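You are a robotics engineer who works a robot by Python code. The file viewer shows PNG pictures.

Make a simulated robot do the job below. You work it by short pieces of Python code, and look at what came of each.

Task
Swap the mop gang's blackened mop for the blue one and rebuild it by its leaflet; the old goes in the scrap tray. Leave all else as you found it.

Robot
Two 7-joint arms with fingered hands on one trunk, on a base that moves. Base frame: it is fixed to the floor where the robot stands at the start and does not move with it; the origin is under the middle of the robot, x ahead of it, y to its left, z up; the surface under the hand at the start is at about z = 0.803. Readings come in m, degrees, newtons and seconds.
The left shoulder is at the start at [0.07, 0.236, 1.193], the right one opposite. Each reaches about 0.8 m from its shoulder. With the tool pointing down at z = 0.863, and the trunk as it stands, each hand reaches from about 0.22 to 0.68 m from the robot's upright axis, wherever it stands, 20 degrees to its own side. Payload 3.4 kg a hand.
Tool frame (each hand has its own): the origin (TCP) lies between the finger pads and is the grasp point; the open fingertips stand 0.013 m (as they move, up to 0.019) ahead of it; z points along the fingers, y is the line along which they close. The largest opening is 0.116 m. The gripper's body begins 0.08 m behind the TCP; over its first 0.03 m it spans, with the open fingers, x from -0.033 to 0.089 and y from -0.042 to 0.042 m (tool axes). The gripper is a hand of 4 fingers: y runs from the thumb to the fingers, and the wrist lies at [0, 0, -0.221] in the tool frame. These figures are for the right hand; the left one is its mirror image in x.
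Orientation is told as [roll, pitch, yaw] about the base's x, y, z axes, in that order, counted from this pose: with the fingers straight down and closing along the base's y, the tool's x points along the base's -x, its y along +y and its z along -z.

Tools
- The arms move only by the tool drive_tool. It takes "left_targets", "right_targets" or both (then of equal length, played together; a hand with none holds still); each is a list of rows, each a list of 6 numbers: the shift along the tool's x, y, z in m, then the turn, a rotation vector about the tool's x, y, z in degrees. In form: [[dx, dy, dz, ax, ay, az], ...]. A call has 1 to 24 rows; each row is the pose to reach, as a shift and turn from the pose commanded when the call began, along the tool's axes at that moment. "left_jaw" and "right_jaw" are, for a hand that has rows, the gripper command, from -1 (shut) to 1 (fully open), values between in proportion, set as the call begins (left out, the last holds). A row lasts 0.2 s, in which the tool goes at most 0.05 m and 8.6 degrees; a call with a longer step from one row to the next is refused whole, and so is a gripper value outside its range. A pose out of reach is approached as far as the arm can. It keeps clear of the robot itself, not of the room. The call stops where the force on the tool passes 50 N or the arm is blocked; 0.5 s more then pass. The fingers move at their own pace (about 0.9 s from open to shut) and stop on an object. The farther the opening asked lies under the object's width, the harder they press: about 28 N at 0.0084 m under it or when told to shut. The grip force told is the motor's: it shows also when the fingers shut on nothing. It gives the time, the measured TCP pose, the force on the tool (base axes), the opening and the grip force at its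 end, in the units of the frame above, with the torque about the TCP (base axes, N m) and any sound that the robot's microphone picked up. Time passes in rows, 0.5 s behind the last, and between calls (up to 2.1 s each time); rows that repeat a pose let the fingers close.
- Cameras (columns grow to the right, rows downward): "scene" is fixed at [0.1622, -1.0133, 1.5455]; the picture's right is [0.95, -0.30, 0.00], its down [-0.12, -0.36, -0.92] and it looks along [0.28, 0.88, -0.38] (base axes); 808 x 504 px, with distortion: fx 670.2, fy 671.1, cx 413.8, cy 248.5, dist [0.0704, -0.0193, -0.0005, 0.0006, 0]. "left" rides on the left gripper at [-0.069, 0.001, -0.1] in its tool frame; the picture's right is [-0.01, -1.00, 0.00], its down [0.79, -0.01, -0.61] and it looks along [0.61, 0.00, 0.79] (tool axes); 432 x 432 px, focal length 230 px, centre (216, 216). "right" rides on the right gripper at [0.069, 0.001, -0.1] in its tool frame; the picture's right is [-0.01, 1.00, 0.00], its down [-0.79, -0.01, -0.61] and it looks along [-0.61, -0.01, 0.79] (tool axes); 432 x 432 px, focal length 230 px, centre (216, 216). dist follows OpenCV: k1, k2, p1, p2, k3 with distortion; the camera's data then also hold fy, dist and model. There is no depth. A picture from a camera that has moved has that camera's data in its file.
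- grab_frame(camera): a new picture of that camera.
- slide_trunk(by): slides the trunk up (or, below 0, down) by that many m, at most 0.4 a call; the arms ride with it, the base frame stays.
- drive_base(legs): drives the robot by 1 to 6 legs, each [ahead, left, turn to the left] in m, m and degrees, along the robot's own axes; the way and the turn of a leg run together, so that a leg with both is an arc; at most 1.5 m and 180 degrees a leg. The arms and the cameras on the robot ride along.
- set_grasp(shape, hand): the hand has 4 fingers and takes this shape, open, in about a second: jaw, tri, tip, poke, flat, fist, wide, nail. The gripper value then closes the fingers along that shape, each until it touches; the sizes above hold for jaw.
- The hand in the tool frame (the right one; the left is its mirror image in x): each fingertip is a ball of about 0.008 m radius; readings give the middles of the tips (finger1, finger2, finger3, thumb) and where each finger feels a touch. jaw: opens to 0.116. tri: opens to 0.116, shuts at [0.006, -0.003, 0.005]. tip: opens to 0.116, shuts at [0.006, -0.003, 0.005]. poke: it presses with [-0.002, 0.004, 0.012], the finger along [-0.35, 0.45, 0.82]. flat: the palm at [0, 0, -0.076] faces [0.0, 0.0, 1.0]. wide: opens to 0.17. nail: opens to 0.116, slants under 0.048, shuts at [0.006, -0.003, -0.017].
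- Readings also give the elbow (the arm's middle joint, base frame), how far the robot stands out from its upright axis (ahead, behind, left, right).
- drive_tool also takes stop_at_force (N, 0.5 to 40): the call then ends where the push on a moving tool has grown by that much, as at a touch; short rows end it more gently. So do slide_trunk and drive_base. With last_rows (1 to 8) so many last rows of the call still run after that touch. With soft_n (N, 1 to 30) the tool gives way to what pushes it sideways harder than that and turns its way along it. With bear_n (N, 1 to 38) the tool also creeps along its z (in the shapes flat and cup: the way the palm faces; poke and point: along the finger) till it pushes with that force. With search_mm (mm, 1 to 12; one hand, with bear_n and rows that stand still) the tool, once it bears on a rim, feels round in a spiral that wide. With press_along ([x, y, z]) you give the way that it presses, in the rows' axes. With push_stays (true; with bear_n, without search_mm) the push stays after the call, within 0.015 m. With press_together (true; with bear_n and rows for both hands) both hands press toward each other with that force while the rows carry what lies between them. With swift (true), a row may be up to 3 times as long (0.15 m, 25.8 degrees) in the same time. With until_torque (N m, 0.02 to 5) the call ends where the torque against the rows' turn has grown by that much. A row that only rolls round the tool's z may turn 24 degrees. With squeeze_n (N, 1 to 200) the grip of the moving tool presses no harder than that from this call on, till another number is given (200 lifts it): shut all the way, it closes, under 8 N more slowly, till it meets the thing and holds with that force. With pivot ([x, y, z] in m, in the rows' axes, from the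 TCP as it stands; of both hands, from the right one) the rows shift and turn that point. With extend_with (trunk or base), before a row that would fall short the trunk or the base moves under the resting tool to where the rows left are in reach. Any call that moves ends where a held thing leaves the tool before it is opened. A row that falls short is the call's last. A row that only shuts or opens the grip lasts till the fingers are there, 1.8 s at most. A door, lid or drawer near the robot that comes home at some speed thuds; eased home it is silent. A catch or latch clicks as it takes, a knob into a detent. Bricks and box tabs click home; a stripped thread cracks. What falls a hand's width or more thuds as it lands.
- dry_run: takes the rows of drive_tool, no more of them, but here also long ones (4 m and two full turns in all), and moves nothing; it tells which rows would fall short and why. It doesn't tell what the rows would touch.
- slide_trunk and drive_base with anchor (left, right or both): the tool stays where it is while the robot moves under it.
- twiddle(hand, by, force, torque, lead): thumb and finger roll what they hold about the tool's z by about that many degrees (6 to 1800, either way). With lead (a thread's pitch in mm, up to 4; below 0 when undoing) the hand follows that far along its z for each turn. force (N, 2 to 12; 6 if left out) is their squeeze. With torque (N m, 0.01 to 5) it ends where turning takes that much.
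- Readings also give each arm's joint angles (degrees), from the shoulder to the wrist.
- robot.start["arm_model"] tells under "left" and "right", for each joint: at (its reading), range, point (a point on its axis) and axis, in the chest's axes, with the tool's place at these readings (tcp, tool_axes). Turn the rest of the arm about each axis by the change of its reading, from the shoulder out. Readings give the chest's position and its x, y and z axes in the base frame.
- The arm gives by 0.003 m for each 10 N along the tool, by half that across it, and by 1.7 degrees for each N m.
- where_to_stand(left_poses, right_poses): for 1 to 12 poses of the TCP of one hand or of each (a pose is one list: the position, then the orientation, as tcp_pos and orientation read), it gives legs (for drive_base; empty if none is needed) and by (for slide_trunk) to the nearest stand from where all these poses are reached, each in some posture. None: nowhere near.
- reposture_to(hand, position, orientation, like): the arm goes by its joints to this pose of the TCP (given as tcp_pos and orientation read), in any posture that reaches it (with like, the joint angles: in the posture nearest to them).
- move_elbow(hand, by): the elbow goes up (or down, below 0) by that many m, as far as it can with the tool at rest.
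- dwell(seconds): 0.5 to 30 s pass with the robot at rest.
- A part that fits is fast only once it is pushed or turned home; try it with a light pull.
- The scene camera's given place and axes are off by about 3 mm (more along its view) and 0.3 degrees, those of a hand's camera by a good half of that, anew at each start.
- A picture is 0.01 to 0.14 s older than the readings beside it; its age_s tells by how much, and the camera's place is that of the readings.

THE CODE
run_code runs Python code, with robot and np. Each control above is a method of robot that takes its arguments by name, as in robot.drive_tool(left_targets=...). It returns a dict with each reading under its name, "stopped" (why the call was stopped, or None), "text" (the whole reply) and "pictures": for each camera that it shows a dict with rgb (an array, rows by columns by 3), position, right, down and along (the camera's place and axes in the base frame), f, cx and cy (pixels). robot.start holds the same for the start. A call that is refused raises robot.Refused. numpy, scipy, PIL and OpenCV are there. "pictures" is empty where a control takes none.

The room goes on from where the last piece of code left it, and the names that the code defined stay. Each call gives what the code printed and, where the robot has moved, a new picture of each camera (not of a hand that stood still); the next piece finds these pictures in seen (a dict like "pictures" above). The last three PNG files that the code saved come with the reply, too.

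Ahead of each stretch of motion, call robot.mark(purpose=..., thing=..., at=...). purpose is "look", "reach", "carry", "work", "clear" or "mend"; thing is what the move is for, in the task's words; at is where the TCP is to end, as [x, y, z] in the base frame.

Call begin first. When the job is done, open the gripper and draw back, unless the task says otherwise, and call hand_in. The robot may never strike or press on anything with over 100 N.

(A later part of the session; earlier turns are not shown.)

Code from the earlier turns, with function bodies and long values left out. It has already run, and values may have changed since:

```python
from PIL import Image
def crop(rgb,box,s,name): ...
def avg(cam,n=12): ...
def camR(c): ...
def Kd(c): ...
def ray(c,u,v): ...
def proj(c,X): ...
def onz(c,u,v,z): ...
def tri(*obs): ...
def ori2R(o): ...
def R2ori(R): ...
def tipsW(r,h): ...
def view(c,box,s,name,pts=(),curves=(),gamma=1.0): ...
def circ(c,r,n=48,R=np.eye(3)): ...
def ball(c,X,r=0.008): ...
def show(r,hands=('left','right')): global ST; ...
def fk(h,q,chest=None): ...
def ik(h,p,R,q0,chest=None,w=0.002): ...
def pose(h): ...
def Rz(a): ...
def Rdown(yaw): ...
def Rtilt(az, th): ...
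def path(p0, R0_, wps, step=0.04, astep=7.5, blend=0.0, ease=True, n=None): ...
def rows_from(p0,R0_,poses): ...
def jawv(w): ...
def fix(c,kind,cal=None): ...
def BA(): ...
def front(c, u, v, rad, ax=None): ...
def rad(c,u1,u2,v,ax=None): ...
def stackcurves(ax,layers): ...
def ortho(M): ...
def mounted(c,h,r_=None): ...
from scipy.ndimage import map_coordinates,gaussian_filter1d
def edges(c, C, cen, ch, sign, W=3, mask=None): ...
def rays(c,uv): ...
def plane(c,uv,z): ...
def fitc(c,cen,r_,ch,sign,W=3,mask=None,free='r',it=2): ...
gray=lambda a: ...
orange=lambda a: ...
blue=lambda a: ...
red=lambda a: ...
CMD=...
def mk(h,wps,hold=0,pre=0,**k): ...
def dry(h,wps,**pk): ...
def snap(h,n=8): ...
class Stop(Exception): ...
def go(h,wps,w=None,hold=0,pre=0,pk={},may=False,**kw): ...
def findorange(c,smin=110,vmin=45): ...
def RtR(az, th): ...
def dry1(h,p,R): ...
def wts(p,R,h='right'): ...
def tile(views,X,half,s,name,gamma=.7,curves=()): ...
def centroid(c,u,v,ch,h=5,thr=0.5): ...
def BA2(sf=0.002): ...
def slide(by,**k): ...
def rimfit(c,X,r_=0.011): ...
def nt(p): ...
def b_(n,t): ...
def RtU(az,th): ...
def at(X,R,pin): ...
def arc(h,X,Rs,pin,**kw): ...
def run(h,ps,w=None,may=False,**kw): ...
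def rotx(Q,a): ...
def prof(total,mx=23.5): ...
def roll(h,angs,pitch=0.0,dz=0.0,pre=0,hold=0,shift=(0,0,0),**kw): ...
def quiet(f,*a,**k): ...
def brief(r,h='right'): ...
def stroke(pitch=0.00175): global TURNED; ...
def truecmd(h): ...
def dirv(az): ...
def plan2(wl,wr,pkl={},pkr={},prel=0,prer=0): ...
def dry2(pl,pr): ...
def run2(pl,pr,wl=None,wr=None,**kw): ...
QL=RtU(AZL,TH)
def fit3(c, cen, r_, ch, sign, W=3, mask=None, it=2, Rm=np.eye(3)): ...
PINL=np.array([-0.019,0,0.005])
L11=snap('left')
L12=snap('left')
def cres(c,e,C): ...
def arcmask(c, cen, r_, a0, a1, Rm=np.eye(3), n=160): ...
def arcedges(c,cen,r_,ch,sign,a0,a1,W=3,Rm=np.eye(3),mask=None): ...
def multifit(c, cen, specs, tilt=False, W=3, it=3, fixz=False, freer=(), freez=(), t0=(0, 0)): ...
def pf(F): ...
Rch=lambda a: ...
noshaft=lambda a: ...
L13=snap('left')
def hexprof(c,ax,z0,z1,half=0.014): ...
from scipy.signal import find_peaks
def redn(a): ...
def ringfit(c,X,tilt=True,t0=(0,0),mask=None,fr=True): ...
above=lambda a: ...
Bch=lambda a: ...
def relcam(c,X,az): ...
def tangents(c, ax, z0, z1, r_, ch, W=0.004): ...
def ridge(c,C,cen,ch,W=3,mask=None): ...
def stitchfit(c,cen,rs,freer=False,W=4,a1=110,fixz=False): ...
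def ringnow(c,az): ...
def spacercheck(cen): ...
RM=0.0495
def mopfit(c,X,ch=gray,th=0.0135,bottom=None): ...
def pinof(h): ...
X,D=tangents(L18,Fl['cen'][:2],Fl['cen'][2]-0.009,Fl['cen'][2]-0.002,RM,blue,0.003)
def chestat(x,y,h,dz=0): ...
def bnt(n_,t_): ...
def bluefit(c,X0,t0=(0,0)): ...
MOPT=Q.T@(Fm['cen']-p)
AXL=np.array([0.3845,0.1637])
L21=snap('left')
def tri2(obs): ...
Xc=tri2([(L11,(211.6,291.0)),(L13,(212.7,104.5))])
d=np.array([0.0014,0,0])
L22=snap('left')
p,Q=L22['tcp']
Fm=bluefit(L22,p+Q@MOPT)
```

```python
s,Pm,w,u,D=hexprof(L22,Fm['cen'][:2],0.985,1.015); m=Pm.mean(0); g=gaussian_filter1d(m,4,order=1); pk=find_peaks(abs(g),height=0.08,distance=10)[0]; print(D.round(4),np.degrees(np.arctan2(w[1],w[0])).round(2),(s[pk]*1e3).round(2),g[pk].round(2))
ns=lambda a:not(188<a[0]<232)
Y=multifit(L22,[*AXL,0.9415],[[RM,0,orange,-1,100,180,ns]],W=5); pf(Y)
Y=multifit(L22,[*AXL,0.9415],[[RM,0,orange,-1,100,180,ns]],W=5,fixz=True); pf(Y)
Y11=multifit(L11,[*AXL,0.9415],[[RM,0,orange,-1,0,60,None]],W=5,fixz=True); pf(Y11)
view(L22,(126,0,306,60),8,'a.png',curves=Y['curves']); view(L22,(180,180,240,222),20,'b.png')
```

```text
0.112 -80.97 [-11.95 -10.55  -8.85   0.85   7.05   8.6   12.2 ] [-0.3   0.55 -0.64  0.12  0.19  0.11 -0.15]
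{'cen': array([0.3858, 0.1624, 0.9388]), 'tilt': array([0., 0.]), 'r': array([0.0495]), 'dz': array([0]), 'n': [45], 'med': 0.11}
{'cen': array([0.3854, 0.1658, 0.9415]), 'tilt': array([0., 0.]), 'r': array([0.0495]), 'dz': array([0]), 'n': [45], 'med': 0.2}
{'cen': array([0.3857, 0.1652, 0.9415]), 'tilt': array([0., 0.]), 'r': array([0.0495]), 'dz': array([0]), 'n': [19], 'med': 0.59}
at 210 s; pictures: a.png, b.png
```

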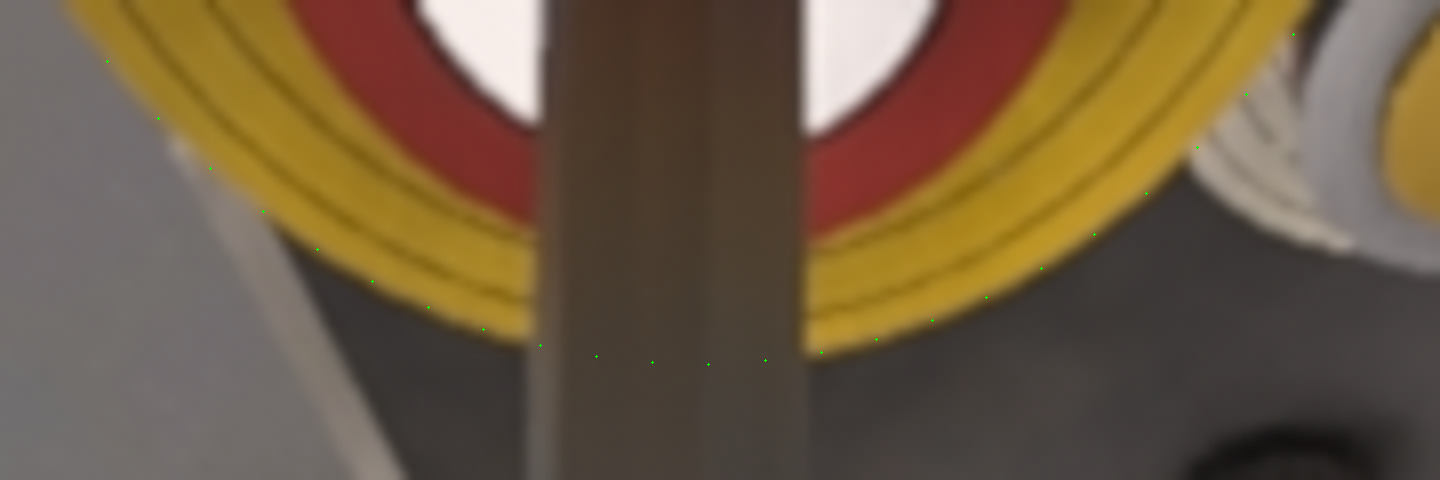

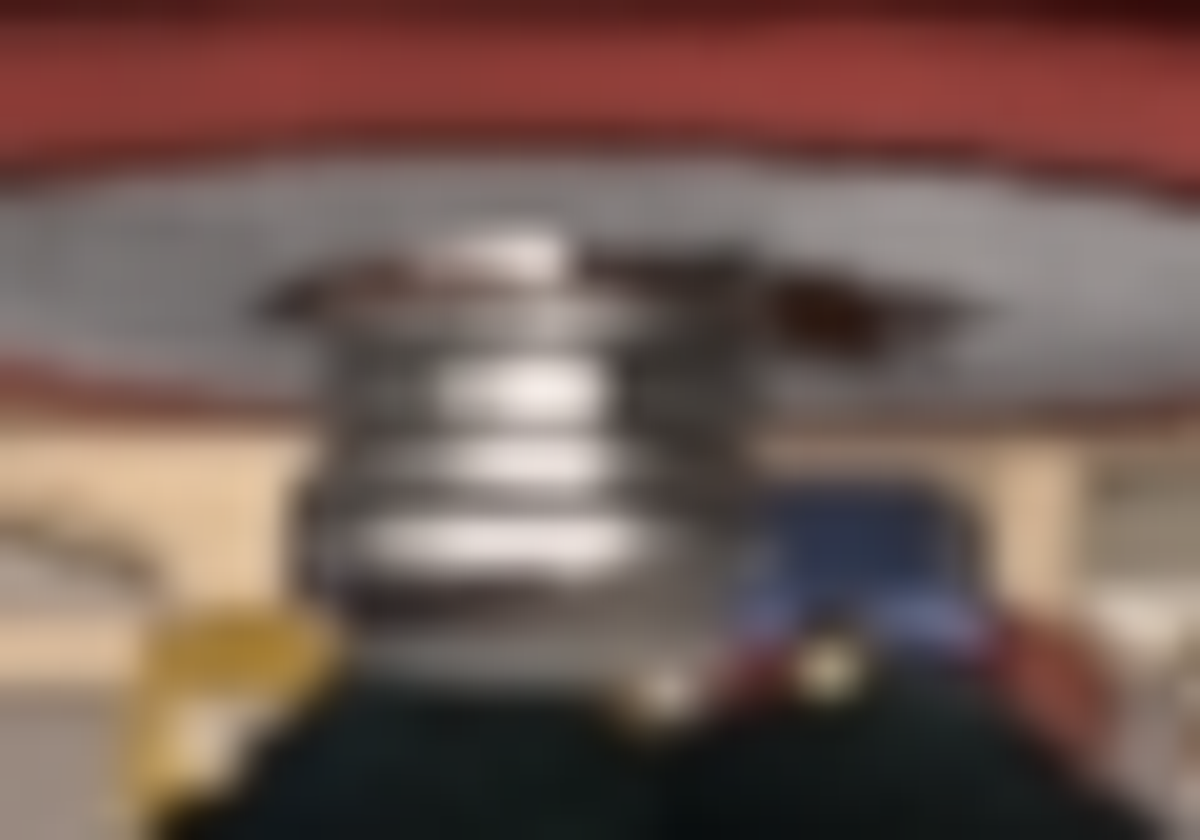

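```python
p,Q=CMD['left']; d=np.array([-0.0019,0.0002,0])
r=run('left',[(p+d+[0,0,-z],Q) for z in (0.005,0.009,0.013,0.018,0.03,0.045,0.06,0.075,0.083,0.0865)],may=True,stop_at_force=5)
L23=snap('left'); p,Q=L23['tcp']; Fm=bluefit(L23,p+Q@MOPT); pf(Fm)
view(L23,(86,0,346,260),4,'a.png')
```

```text
10 rows
t 214.6 stopped: None
left {'tcp_pos': [0.391, 0.1548, 0.9786], 'orientation': [0.4, 48.0, 100.2], 'force': [0.1, 0.5, 0.1], 'ft_torque': [-0.02, 0.02, -0.04], 'width': 0.0606, 'gripper_force': 7.8, 'shape': 'jaw', 'fingertips': [[-0.02, 0.0548, 0.0054], [0.02, 0.0064, 0.0055], [0.0191, -0.005, 0.0049], [-0.0194, -0.0544, 0.0053]], 'touch': [[-0.0184, 0.0525, 0.0031], None, None, [-0.0175, -0.0479, 0.0065]], 'joint angles': [20.2, 79.1, -29.8, 127.8, -69.3, 53.1, 40.5], 'elbow': [0.1173, 0.5011, 1.1407]}
{"left joints allow a turn about the tool's z of": [210.0, -130.0], 'trunk travel left (down, up)': [-0.701, 0.239], 'robot x, y, heading': [0.0002, -0.0021, 0.0], 'chest position': [0.0036, 0.0009, 1.1938]}
  off command, mm [ 3.  -1.3 -0.8]
left noise 3.6258276626073043
{'cen': array([0.3867, 0.163 , 0.9644]), 'tilt': array([-0.047 , -0.3735]), 'r': array([0.0495, 0.0495, 0.0189, 0.0285]), 'dz': array([ 0.    , -0.012 ,  0.0108,  0.0098]), 'n': [53, 51, 133, 62], 'med': 0.11}
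at 215 s; pictures: scene, left, a.png
```

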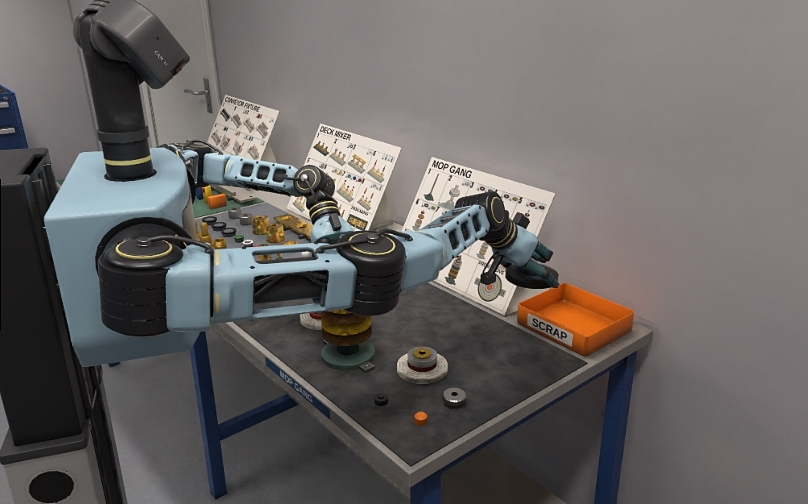

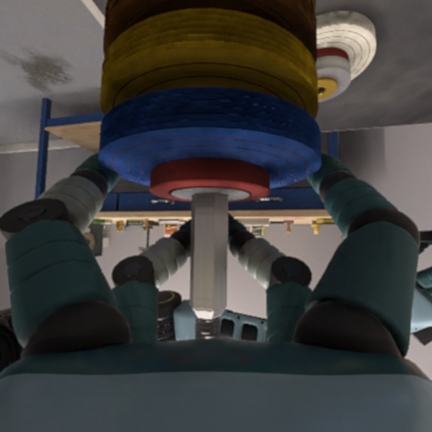

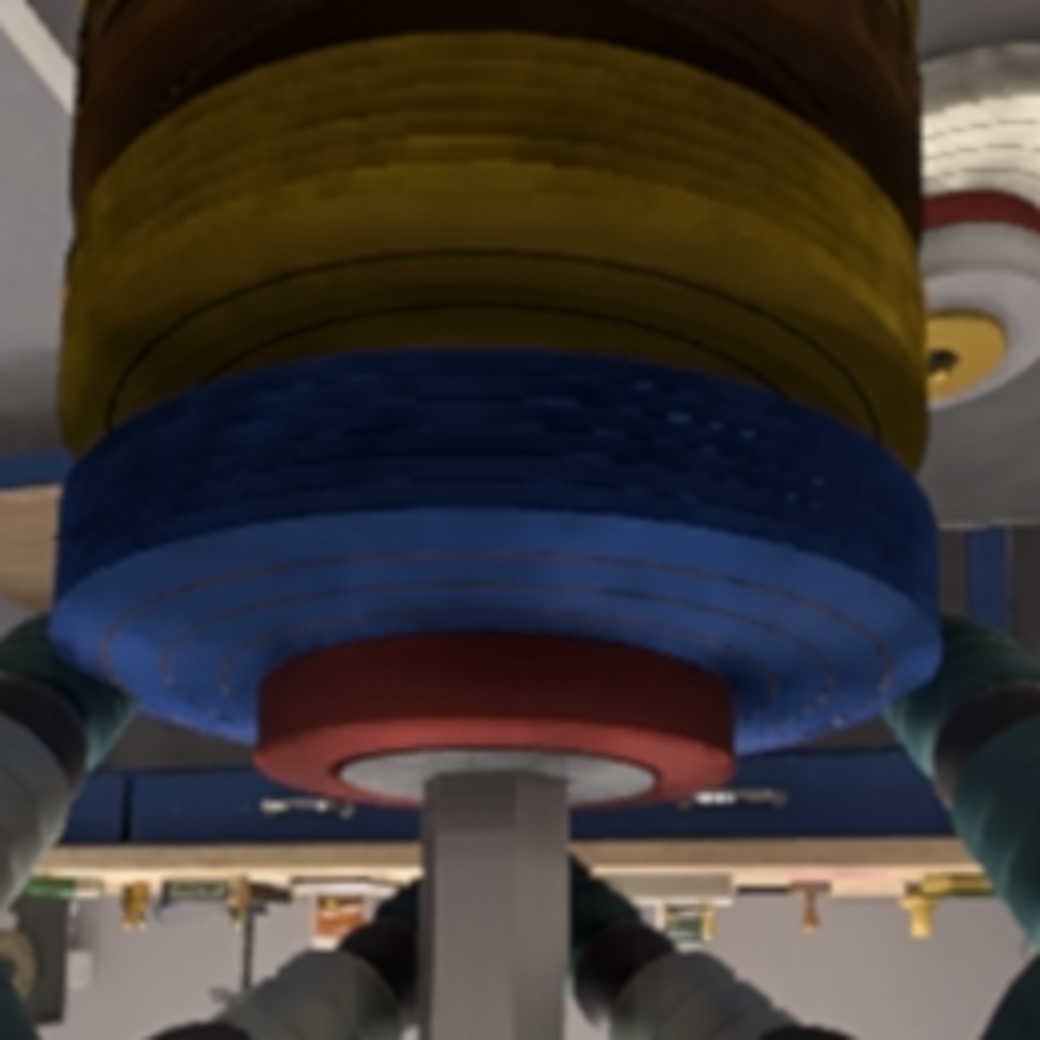

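```python
Y=multifit(L23,[0.386,0.1635,0.9415],[[RM,0,Rch,-1,0,60,None]],W=4); print('yellow top',Y['cen'].round(4),'blue top',Fm['cen'].round(4))
p,Q=CMD['left']; pe,_=at([0.3643,0.3325,0.8120],QL,PINL)
robot.mark(purpose='reach',thing='white mop with its spacer',at=list(map(float,pe)))
wps=[(p-0.085*dirv(-80)+[0,0,0.004],QL),(pe+[0,0,0.06],QL),(pe,QL)]
r=go('left',wps,w=0.116,pre=3,pk=dict(step=0.035,blend=0.7))
L24=snap('left'); print(pinof('left').round(4))
view(L24,(66,20,366,260),4,'a.png')
```

```text
yellow top [0.3862 0.1668 0.9436] blue top [0.3867 0.163  0.9644]
12 rows
t 218.4 stopped: None
left {'tcp_pos': [0.3684, 0.3242, 0.8274], 'orientation': [-0.2, 47.9, 99.8], 'force': [2.4, 0.3, 4.4], 'ft_torque': [0.0, 0.18, -0.02], 'width': 0.116, 'gripper_force': 0.0, 'shape': 'jaw', 'fingertips': [[-0.018, 0.0658, 0.0043], [0.0188, 0.0661, 0.0051], [0.0193, -0.066, 0.0049], [-0.0193, -0.0672, 0.0055]], 'touch': [[-0.0225, 0.0709, 0.0102], None, None, [-0.0251, -0.0677, 0.0102]], 'joint angles': [10.1, 86.9, -47.6, 97.4, -37.6, 51.3, -18.3], 'elbow': [0.0963, 0.5067, 1.16]}
{"left joints allow a turn about the tool's z of": [150.0, -190.0], 'trunk travel left (down, up)': [-0.701, 0.239], 'robot x, y, heading': [0.0002, -0.0021, 0.0], 'chest position': [0.0032, 0.0006, 1.1939]}
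  off command, mm [ 2.5  0.6 -2.1]
left noise 3.0263928836405
[0.3676 0.3331 0.8103]
at 218 s; pictures: scene, left, a.png
```

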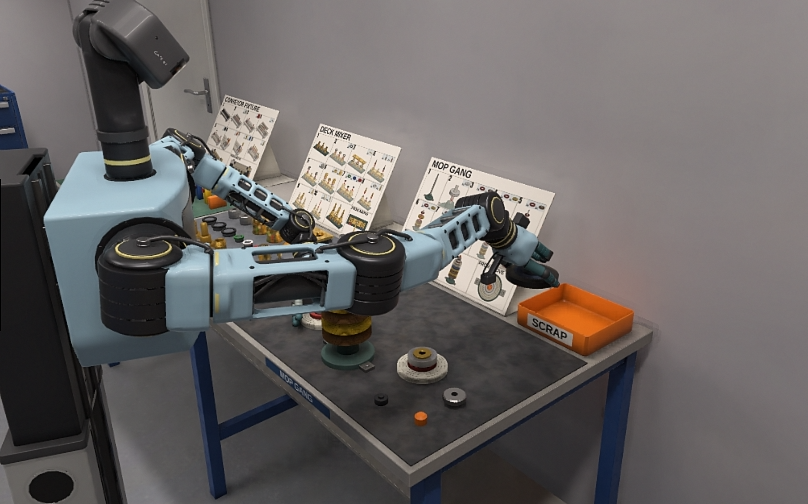

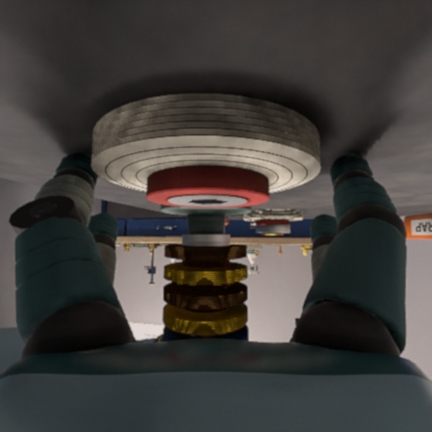

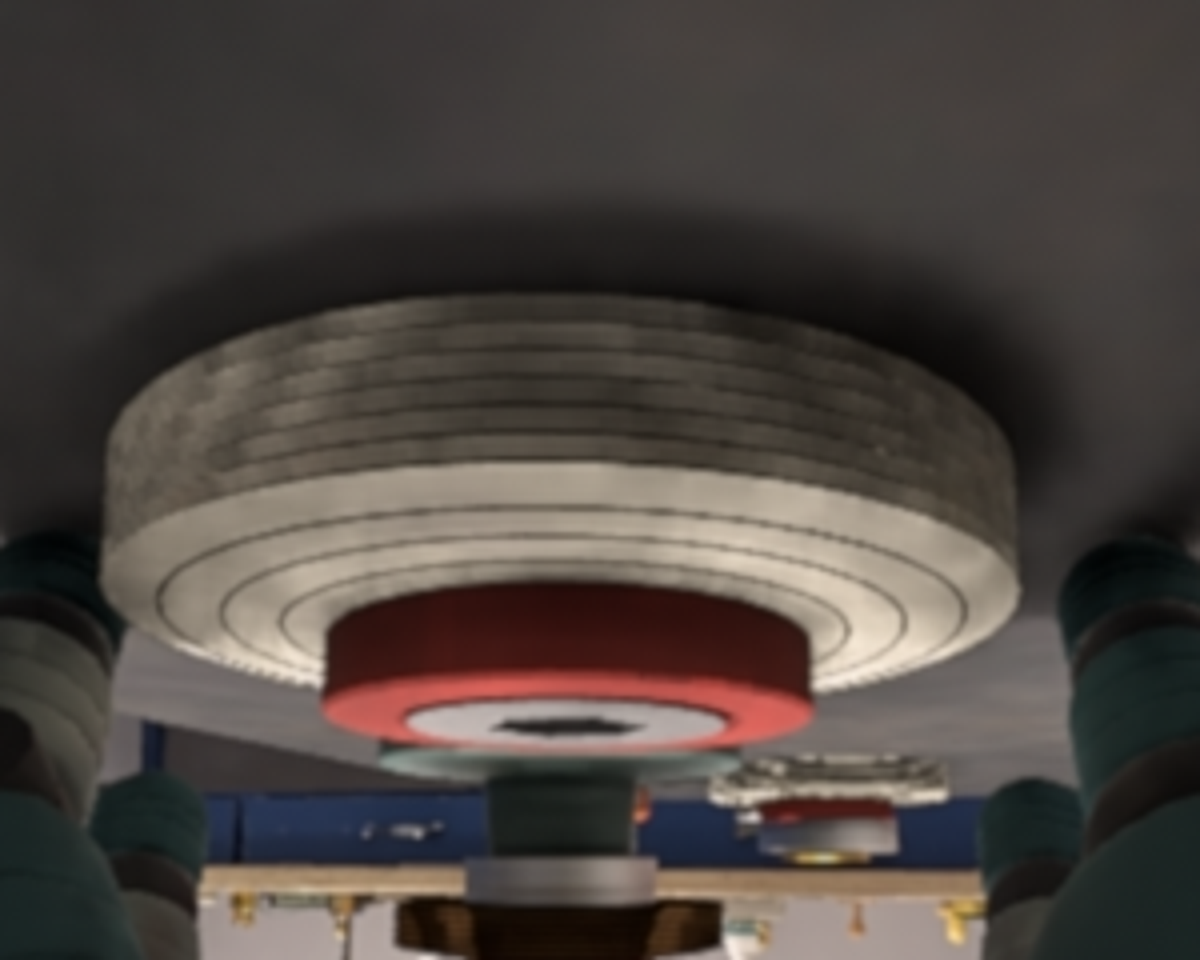

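```python
def whitefit(c,X0,t0=(0,0),bottom=(gray,-1)):
    sp=[[RM,0,gray,-1,0,60,None],[0.0189,0.0108,Bch,-1,0,180,None],[0.0285,0.0098,Rch,-1,0,70,None],[0.0285,0.0,Bch,1,0,70,None]]
    if bottom: sp.append([RM,-0.012,bottom[0],bottom[1],0,60,None])
    return multifit(c,X0,sp,W=4,tilt=True,freez=(1,2,3),t0=t0)
X,D=tangents(L24,[0.3635,0.3335],0.807,0.814,RM,gray,0.004); print(X.round(4))
Fw=whitefit(L24,[*X,0.8165]); pf(Fw); print(pinof('left').round(4), truecmd('left').round(4), CMD['left'][0].round(4))
view(L24,(76,70,336,220),6,'a.png',curves=Fw['curves'])
```

```text
[0.3624 0.3345]
{'cen': array([0.3624, 0.3346, 0.8166]), 'tilt': array([ 0.1896, -0.0885]), 'r': array([0.0495, 0.0189, 0.0285, 0.0285, 0.0495]), 'dz': array([ 0.    ,  0.0109,  0.0099, -0.0007, -0.012 ]), 'n': [54, 160, 62, 62, 54], 'med': 0.19}
[0.3676 0.3331 0.8103] [0.3683 0.3237 0.8287] [0.3659 0.3236 0.8295]
at 218 s; pictures: scene, a.png
```

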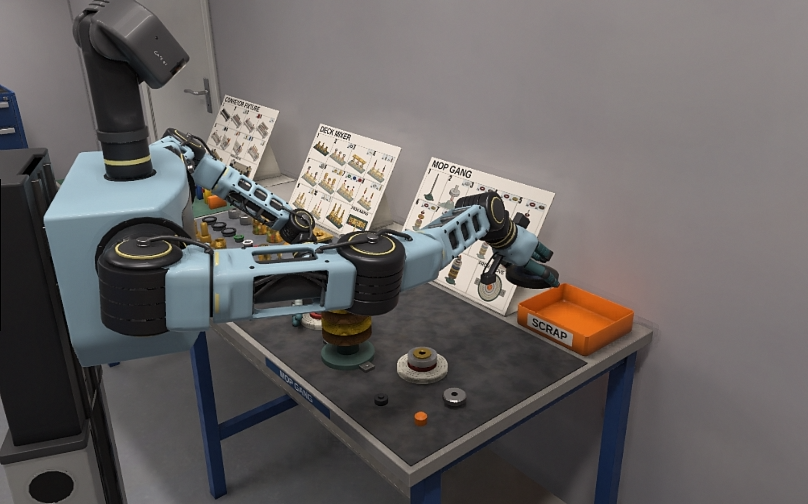

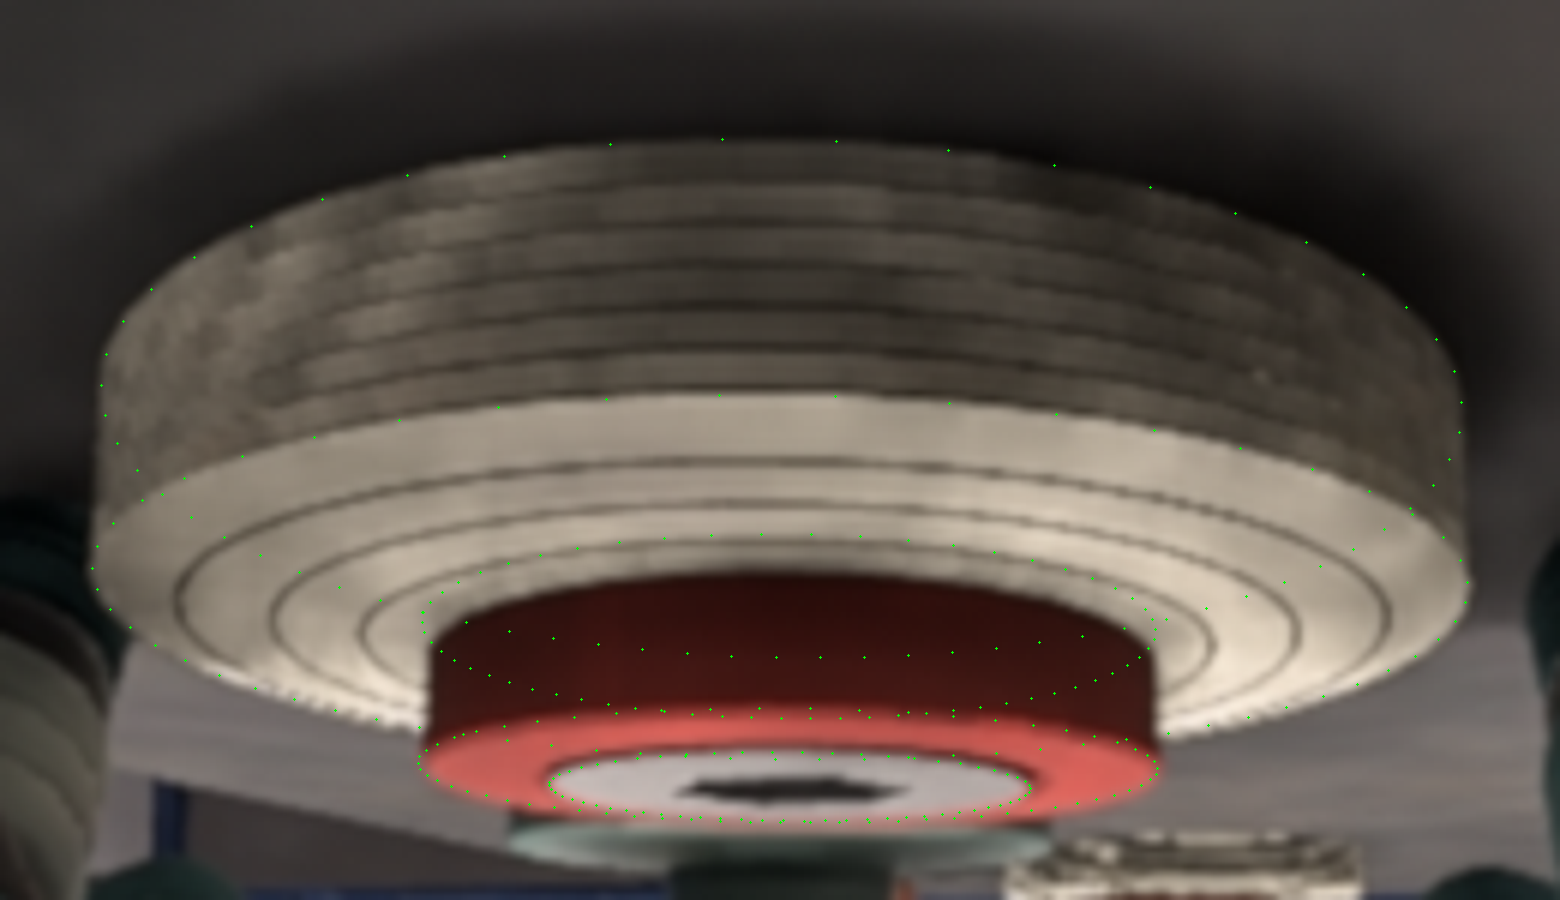

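```python
p,Q=CMD['left']; d=np.array([-0.0045,0.001,0.002])
r=run('left',[(p+d,Q)]*8,w=0,squeeze_n=8)
L25=snap('left'); print(pinof('left').round(4))
Fw=whitefit(L25,Fw['cen']); pf(Fw)
```

```text
8 rows
t 220.6 stopped: None
left {'tcp_pos': [0.3651, 0.3249, 0.8283], 'orientation': [-0.5, 48.0, 99.7], 'force': [0.5, -1.2, 0.6], 'mean force': [-0.28, -0.23, 0.76], 'ft_torque': [0.02, 0.02, 0.05], 'width': 0.0885, 'gripper_force': 0.0, 'shape': 'jaw', 'fingertips': [[-0.0193, 0.0577, 0.0039], [0.0189, 0.0383, 0.0055], [0.0186, -0.0398, 0.0052], [-0.0182, -0.0592, 0.0046]], 'touch': [[-0.0211, 0.0588, 0.0058], None, None, None], 'joint angles': [9.5, 88.2, -47.9, 98.5, -36.3, 50.3, -19.2], 'elbow': [0.0925, 0.509, 1.1698]}
{"left joints allow a turn about the tool's z of": [150.0, -190.0], 'trunk travel left (down, up)': [-0.701, 0.239], 'robot x, y, heading': [0.0002, -0.0021, 0.0], 'chest position': [0.0034, 0.0012, 1.1938]}
  off command, mm [ 3.7  0.3 -3.2]
left noise 6.9601769418269015
[0.3643 0.3343 0.8115]
{'cen': array([0.3622, 0.3349, 0.8166]), 'tilt': array([-0.1241, -0.2512]), 'r': array([0.0495, 0.0189, 0.0285, 0.0285, 0.0495]), 'dz': array([ 0.    ,  0.0108,  0.0102,  0.0016, -0.012 ]), 'n': [54, 160, 62, 62, 54], 'med': 0.11}
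at 223 s; pictures: scene, left
```

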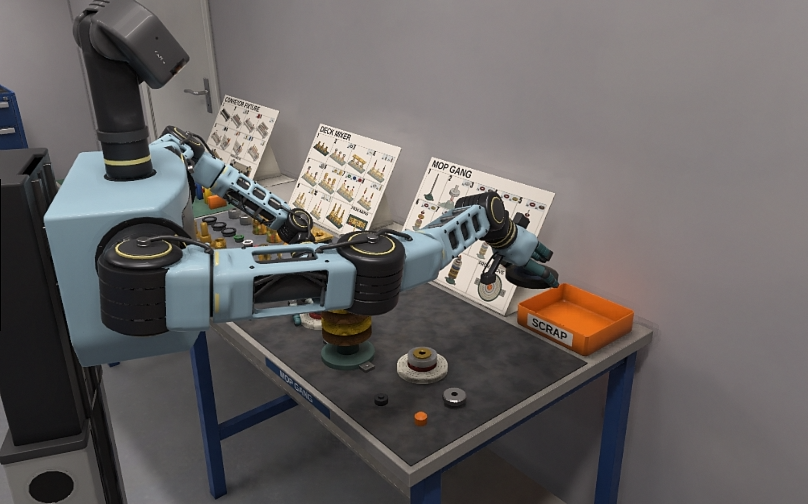

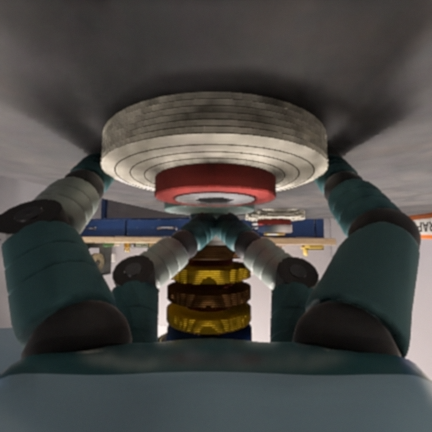

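```python
p,Q=L25['tcp']; MOPT=Q.T@(Fw['cen']-p); print(MOPT)
p0,Q0=CMD['left']; pe,_=at([0.3835,0.1637,1.094],QL,MOPT)
robot.mark(purpose='carry',thing='white mop with its spacer onto the spindle',at=list(map(float,pe+[0,0,-0.107])))
ps=[(p0+[0,0,z],Q0) for z in (0.005,0.018)]
ps+=path(*ps[-1],[(p0+[0.003,-0.02,0.22],Q0),(pe+[-0.008,0.07,0.02],QL),(pe+[0,0,0.02],QL),(pe,QL)],step=0.035,blend=0.55)
print([ (a[0]+a[1]@MOPT).round(3).tolist() for a in ps])
r=run('left',ps,may=True)
L26=snap('left'); p,Q=L26['tcp']; Fw=whitefit(L26,p+Q@MOPT,bottom=None); pf(Fw); MOPT=Q.T@(Fw['cen']-p); print(MOPT)
s,Pm,w,u,D=hexprof(L26,Fw['cen'][:2],1.034,1.046); m=Pm.mean(0); g=gaussian_filter1d(m,4,order=1); pk=find_peaks(abs(g),height=0.15,distance=10)[0]; print(D.round(4),(s[pk]*1e3).round(2),g[pk].round(2))
view(L26,(86,0,346,220),5,'a.png',curves=stackcurves(Fw['cen'][:2],[(1.027,0.0092),(1.032,0.00575),(1.05,0.00575)]))
```

```text
[-0.0156  0.0012  0.0001]
[[0.358, 0.335, 0.825], [0.358, 0.335, 0.838], [0.359, 0.333, 0.856], [0.359, 0.329, 0.89], [0.36, 0.326, 0.924], [0.36, 0.323, 0.957], [0.361, 0.319, 0.99], [0.361, 0.316, 1.024], [0.364, 0.302, 1.051], [0.368, 0.277, 1.074], [0.372, 0.252, 1.097], [0.376, 0.225, 1.113], [0.38, 0.192, 1.114], [0.383, 0.165, 1.107], [0.384, 0.164, 1.094]]
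15 rows
t 226.9 stopped: None
left {'tcp_pos': [0.3896, 0.1549, 1.1069], 'orientation': [-0.5, 48.0, 99.6], 'force': [-0.5, 0.2, -0.7], 'ft_torque': [0.02, 0.0, -0.04], 'width': 0.0632, 'gripper_force': 8.1, 'shape': 'jaw', 'fingertips': [[-0.0193, 0.0549, 0.0044], [0.0194, 0.0038, 0.0038], [0.0197, -0.0065, 0.0036], [-0.0183, -0.0558, 0.0058]], 'touch': [[-0.0189, 0.0491, 0.0001], None, None, [-0.0189, -0.0497, 0.0016]], 'joint angles': [-2.8, 120.4, 5.4, 128.4, -18.0, 44.3, 20.8], 'elbow': [0.1066, 0.4716, 1.3321]}
{"left joints allow a turn about the tool's z of": [210.0, -180.0], 'trunk travel left (down, up)': [-0.701, 0.239], 'robot x, y, heading': [0.0002, -0.0021, 0.0], 'chest position': [0.0035, 0.001, 1.1938]}
  off command, mm [3.1 1.2 1.2]
left noise 2.7563300639438584
{'cen': array([0.3875, 0.1652, 1.0948]), 'tilt': array([ 0.645 , -0.1466]), 'r': array([0.0495, 0.0189, 0.0285, 0.0285]), 'dz': array([0.    , 0.0109, 0.0101, 0.0016]), 'n': [54, 160, 60, 62], 'med': 0.17}
[-0.016   0.0004  0.0003]
0.11 [-12.9  -10.5   -8.55  -6.95  -5.15  -2.8    2.8    6.45   9.95] [ 0.2  -0.81 -1.01  2.34 -2.17 -0.34  0.66  0.19 -0.21]
at 227 s; pictures: scene, left, a.png
```

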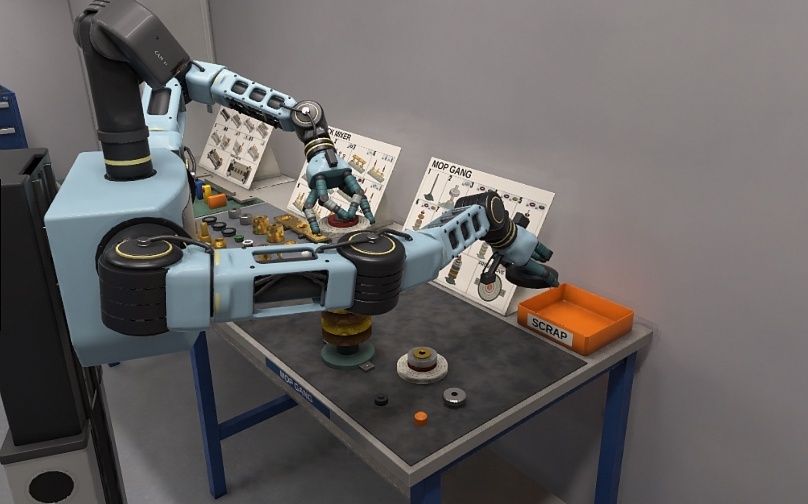

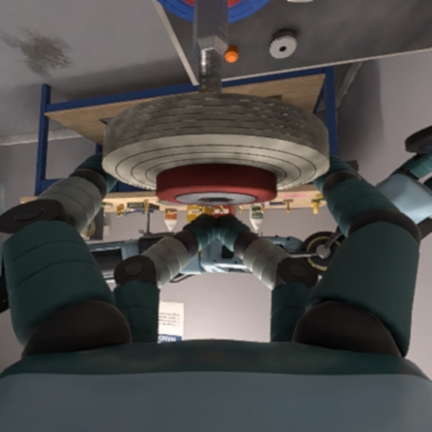

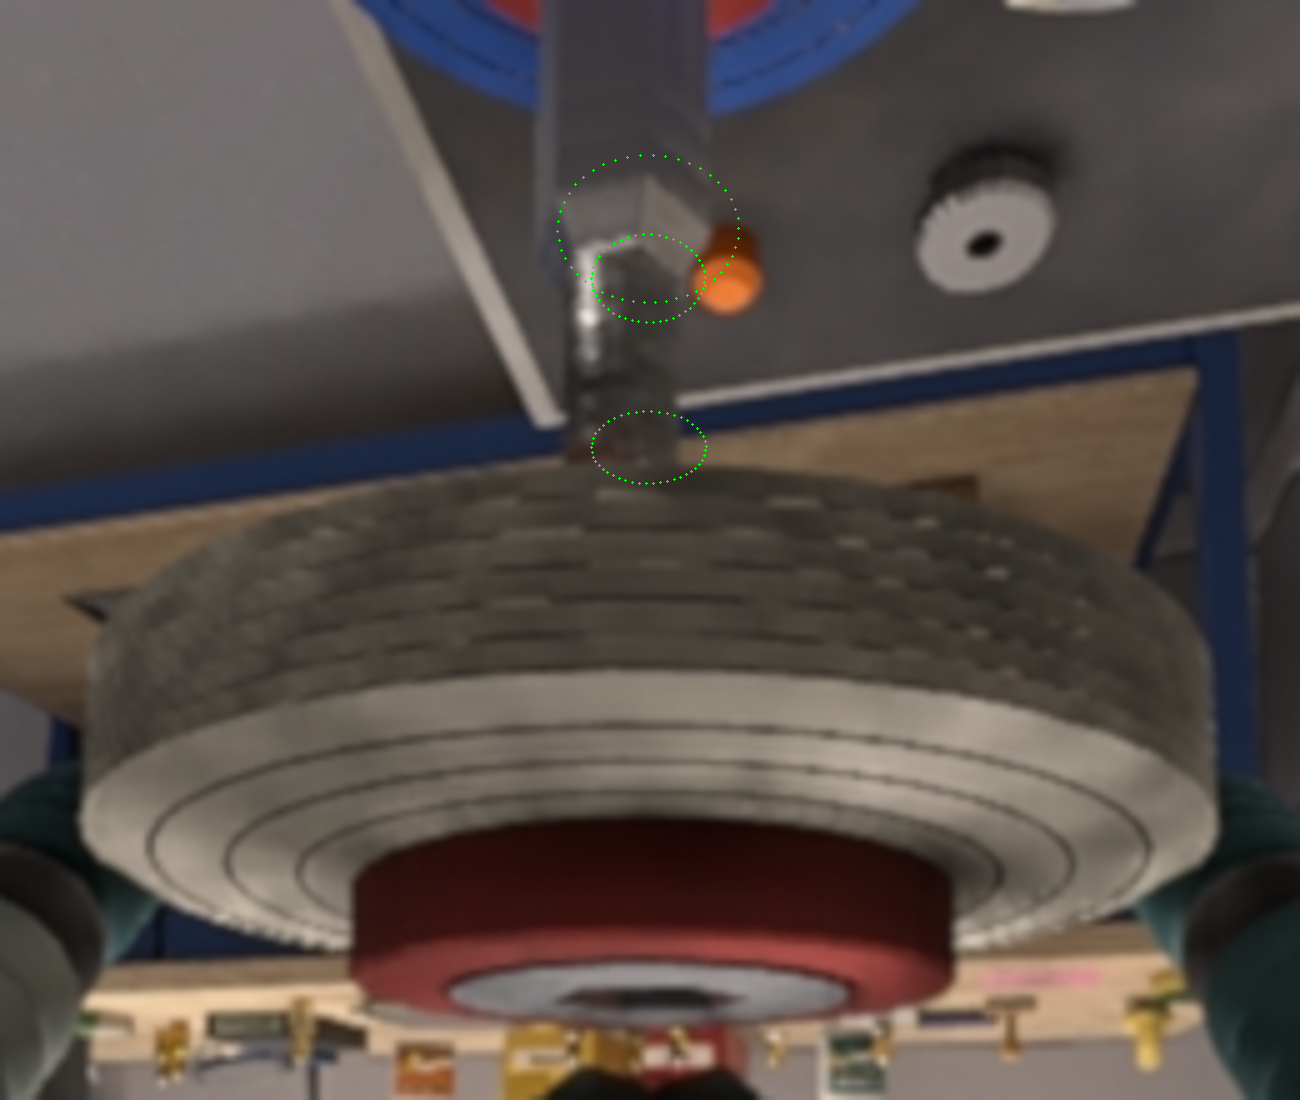

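```python
Y=multifit(L26,[0.3847,0.1645,0.9644],[[RM,0,blue,-1,120,180,ns]],W=5,fixz=True); pf(Y)
for c,uv in ((L21,(186+318/9,10+195/9)),(L26,(86+648/5,176/5))): print(plane(c,np.array([uv]),1.027).round(4))
a=view(L21,(190,20,240,70),14,None,gamma=0.7); b=view(L26,(190,20,240,70),14,None,gamma=0.7); Image.fromarray(np.hstack([a,b])).save('a.png')
view(L26,(185,185,245,215),20,'b.png')
print(L21['position'],L26['position'])
```

```text
{'cen': array([0.3862, 0.1628, 0.9644]), 'tilt': array([0., 0.]), 'r': array([0.0495]), 'dz': array([0]), 'n': [25], 'med': 0.09}
[[0.3854 0.1724 1.027 ]]
[[0.3863 0.1719 1.027 ]]
[0.365  0.2741 1.1249] [0.3679 0.2734 1.1225]
at 227 s; pictures: a.png, b.png
```

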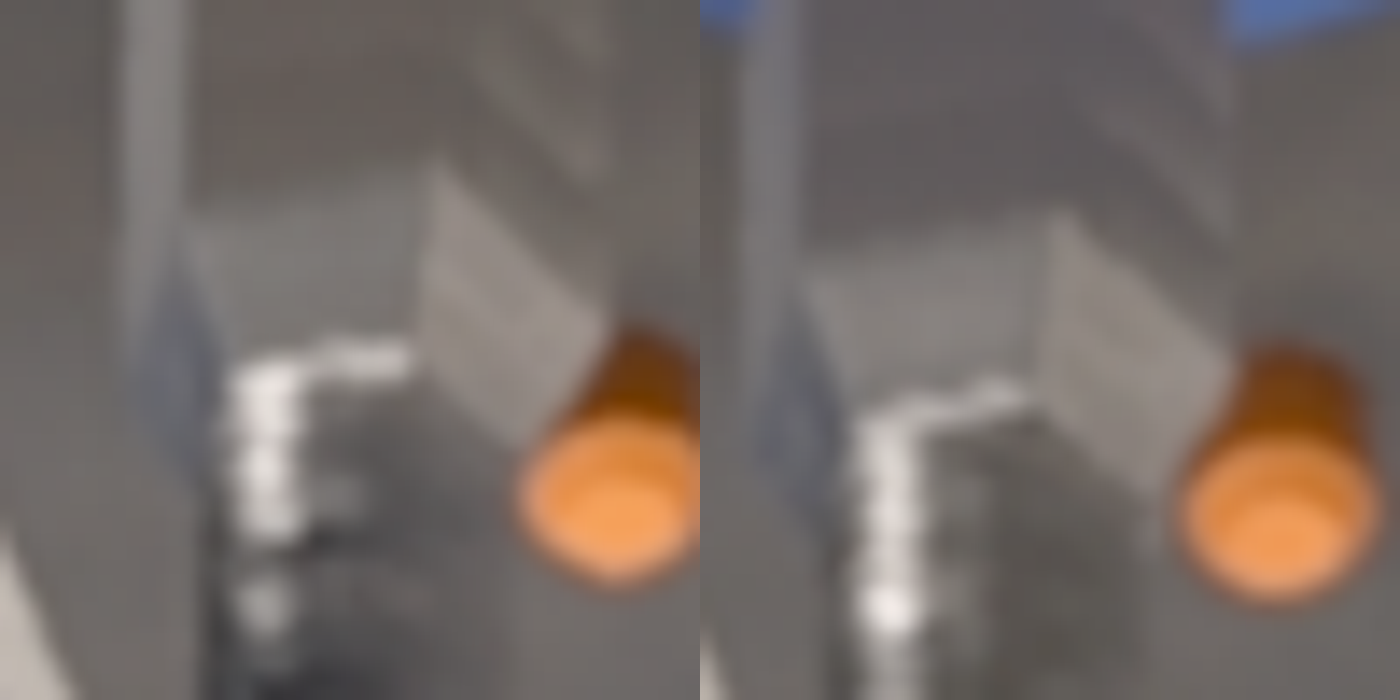

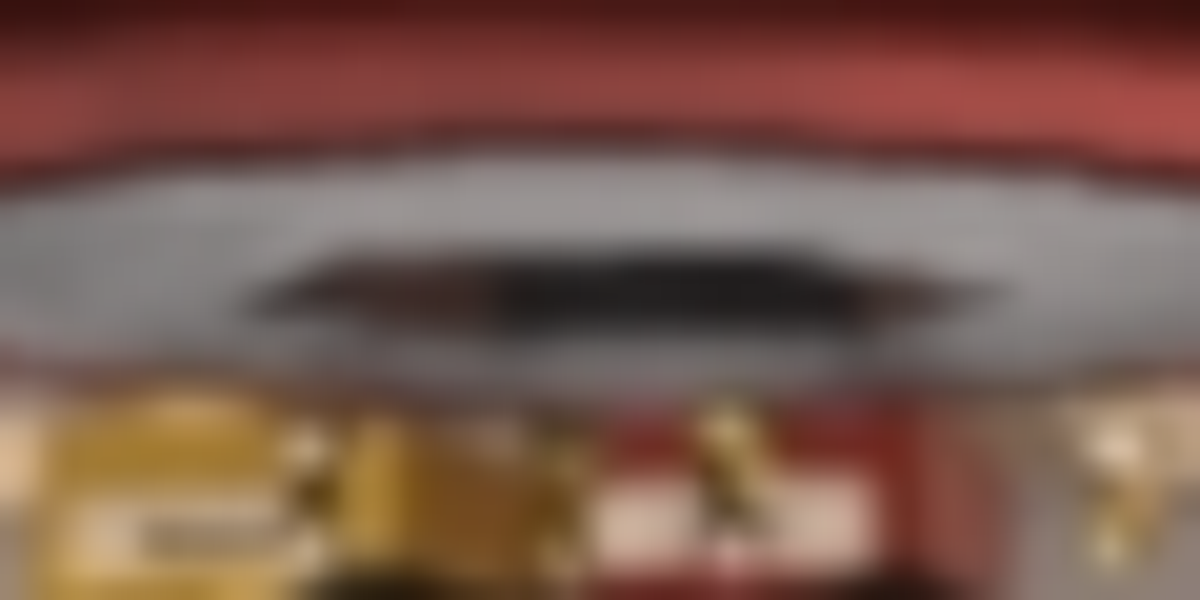

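```python
p,Q=CMD['left']; X0=p+Q@MOPT; Q2=Rz(3.5)@Q
d=np.array([-0.0027,-0.0021,0])
ps=[at(X0+d+[0,0,-z],Q2,MOPT) for z in (0.004,0.008)]
r=run('left',ps,may=True)
def overspindle(prev):
    c=snap('left'); p,Q=c['tcp']; F=whitefit(c,p+Q@MOPT,bottom=None); print('mop',F['cen'].round(4),F['tilt'].round(1))
    Y=multifit(c,[0.3857,0.163,0.9644],[[RM,0,blue,-1,120,180,ns]],W=5,fixz=True); print('blue',Y['cen'].round(4),Y['n'])
    s,Pm,w,u,D=hexprof(c,F['cen'][:2],*prev); m=Pm.mean(0); g=gaussian_filter1d(m,4,order=1); pk=find_peaks(abs(g),height=0.15,distance=10)[0]; print(D.round(4),(s[pk]*1e3).round(2),g[pk].round(2))
    view(c,(126,0,306,230),5,'a.png',curves=stackcurves(F['cen'][:2],[(1.027,0.0092),(1.032,0.00575),(1.042,0.00575)]))
    return c,F
L27,Fw=overspindle((1.034,1.042))
```

```text
2 rows
t 227.9 stopped: None
left {'tcp_pos': [0.388, 0.1531, 1.0971], 'orientation': [-0.3, 48.1, 103.0], 'force': [0.2, -0.4, -0.6], 'ft_torque': [0.0, 0.0, 0.0], 'width': 0.0632, 'gripper_force': 7.9, 'shape': 'jaw', 'fingertips': [[-0.0193, 0.0549, 0.0044], [0.0194, 0.0038, 0.0038], [0.0197, -0.0065, 0.0036], [-0.0183, -0.0558, 0.0058]], 'touch': [[-0.0185, 0.0498, -0.0005], None, None, [-0.0185, -0.0499, 0.0023]], 'joint angles': [-0.4, 120.9, 1.9, 131.6, -18.9, 39.7, 22.9], 'elbow': [0.1008, 0.4707, 1.335]}
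{"left joints allow a turn about the tool's z of": [220.0, -180.0], 'trunk travel left (down, up)': [-0.701, 0.239], 'robot x, y, heading': [0.0002, -0.0021, 0.0], 'chest position': [0.0038, 0.0008, 1.1938]}
  off command, mm [ 3.6  1.3 -0.6]
left noise 2.16196317544661
mop [0.3852 0.1633 1.085 ] [0.6 0.1]
blue [0.3863 0.164  0.9644] [34]
0.1099 [-13.6   -5.35  -3.9   -1.2    4.65   6.1 ] [-1.01 -1.39  0.2   0.2   0.17  1.03]
at 228 s; pictures: scene, left, a.png
```

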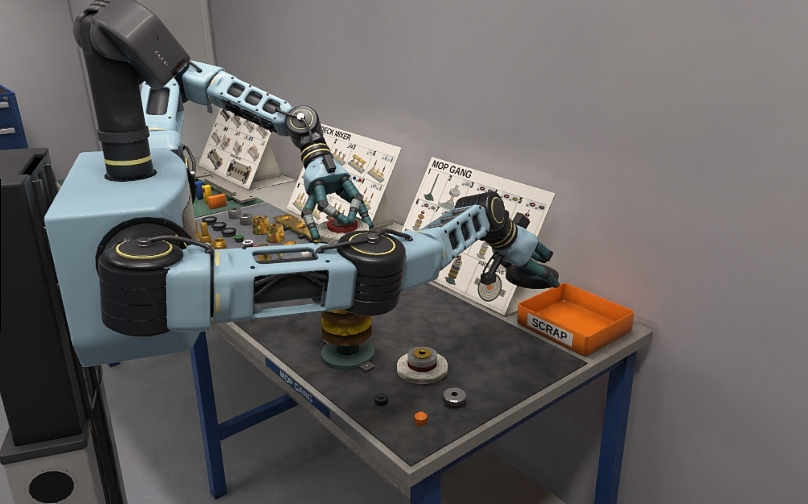

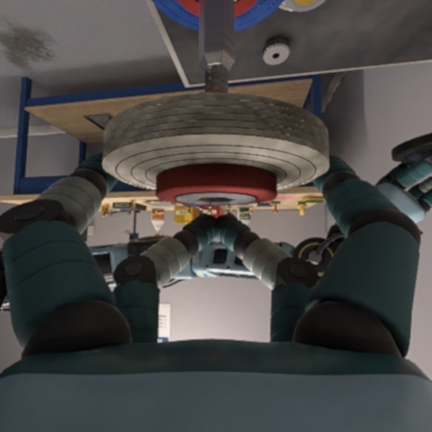

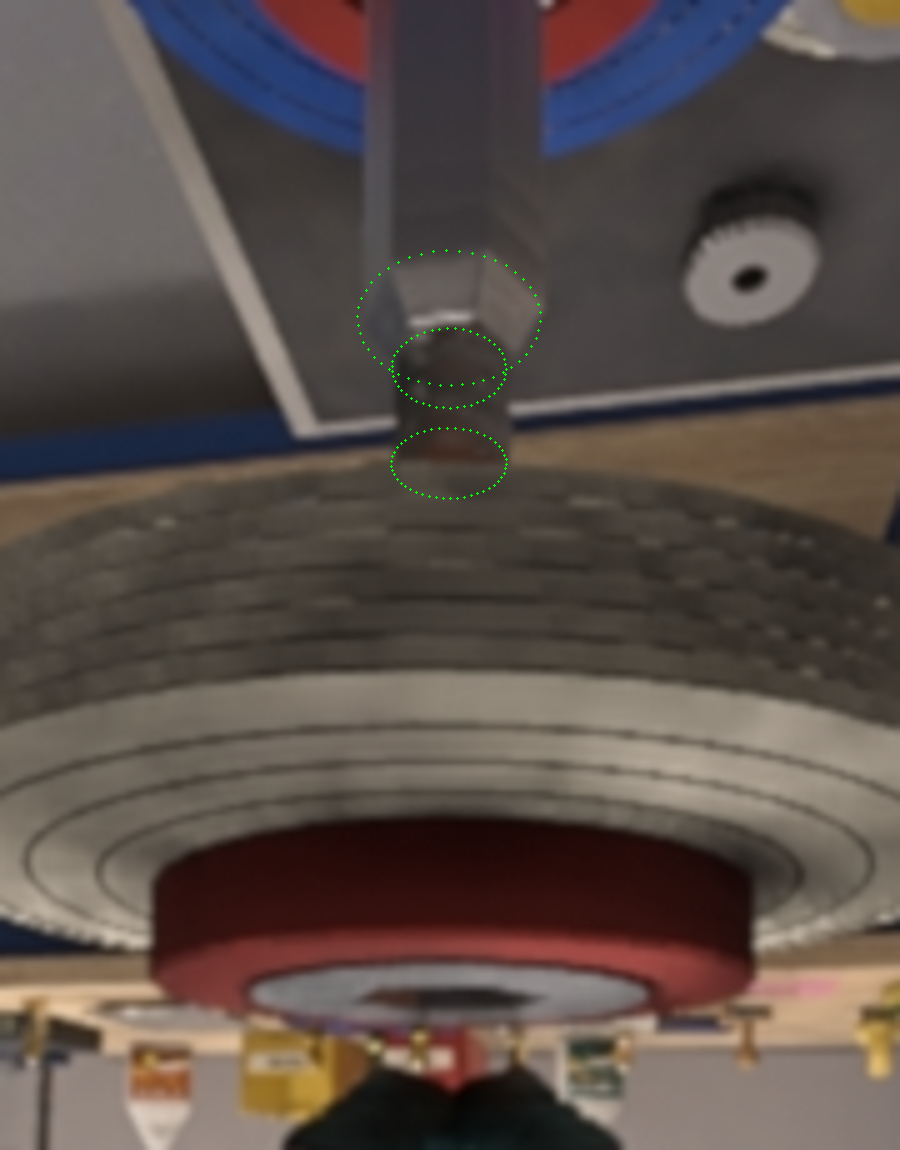

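```python
p,Q=CMD['left']; d=np.array([0.0003,0.0003,0])
r=run('left',[(p+d+[0,0,-z],Q) for z in (0.006,0.018,0.03,0.04,0.046,0.052,0.065,0.08,0.092,0.0978)],may=True,stop_at_force=5)
L28=snap('left'); p,Q=L28['tcp']; Fw=whitefit(L28,p+Q@MOPT,bottom=None); pf(Fw)
view(L28,(86,0,346,260),4,'a.png')
```

```text
10 rows
t 232.8 stopped: stopped in row 10 (left hand): the force on the tool changed by as much as was asked; the commanded pose now lies on the row's line, as far along as the tool got
left {'tcp_pos': [0.387, 0.1539, 0.9994], 'orientation': [-0.4, 48.0, 103.0], 'force': [-0.3, 2.3, 1.0], 'ft_torque': [0.08, 0.02, 0.02], 'width': 0.0632, 'gripper_force': 8.4, 'shape': 'jaw', 'fingertips': [[-0.0185, 0.0541, 0.0037], [0.0194, 0.0038, 0.0038], [0.0197, -0.0065, 0.0036], [-0.0183, -0.0558, 0.0058]], 'touch': [[-0.0191, 0.0488, -0.0005], None, None, [-0.0184, -0.0502, 0.0013]], 'joint angles': [-20.1, 116.9, 2.9, 132.0, -25.9, 27.2, 14.3], 'elbow': [0.1399, 0.4768, 1.3028]}
{"left joints allow a turn about the tool's z of": [210.0, -210.0], 'trunk travel left (down, up)': [-0.7, 0.24], 'robot x, y, heading': [0.0002, -0.0021, 0.0], 'chest position': [0.0036, 0.0013, 1.1937], 'stopped in row 10 (left hand)': "the force on the tool changed by as much as was asked; the commanded pose now lies on the row's line, as far along as the tool got"}
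  off command, mm [ 2.3  1.8 -0.5]
left noise 2.3734483025932716
{'cen': array([0.3846, 0.1647, 0.988 ]), 'tilt': array([-0.2085, -0.3488]), 'r': array([0.0495, 0.0189, 0.0285, 0.0285]), 'dz': array([ 0.    ,  0.0106,  0.0097, -0.0009]), 'n': [53, 133, 63, 59], 'med': 0.19}
at 233 s; pictures: scene, left, a.png
```

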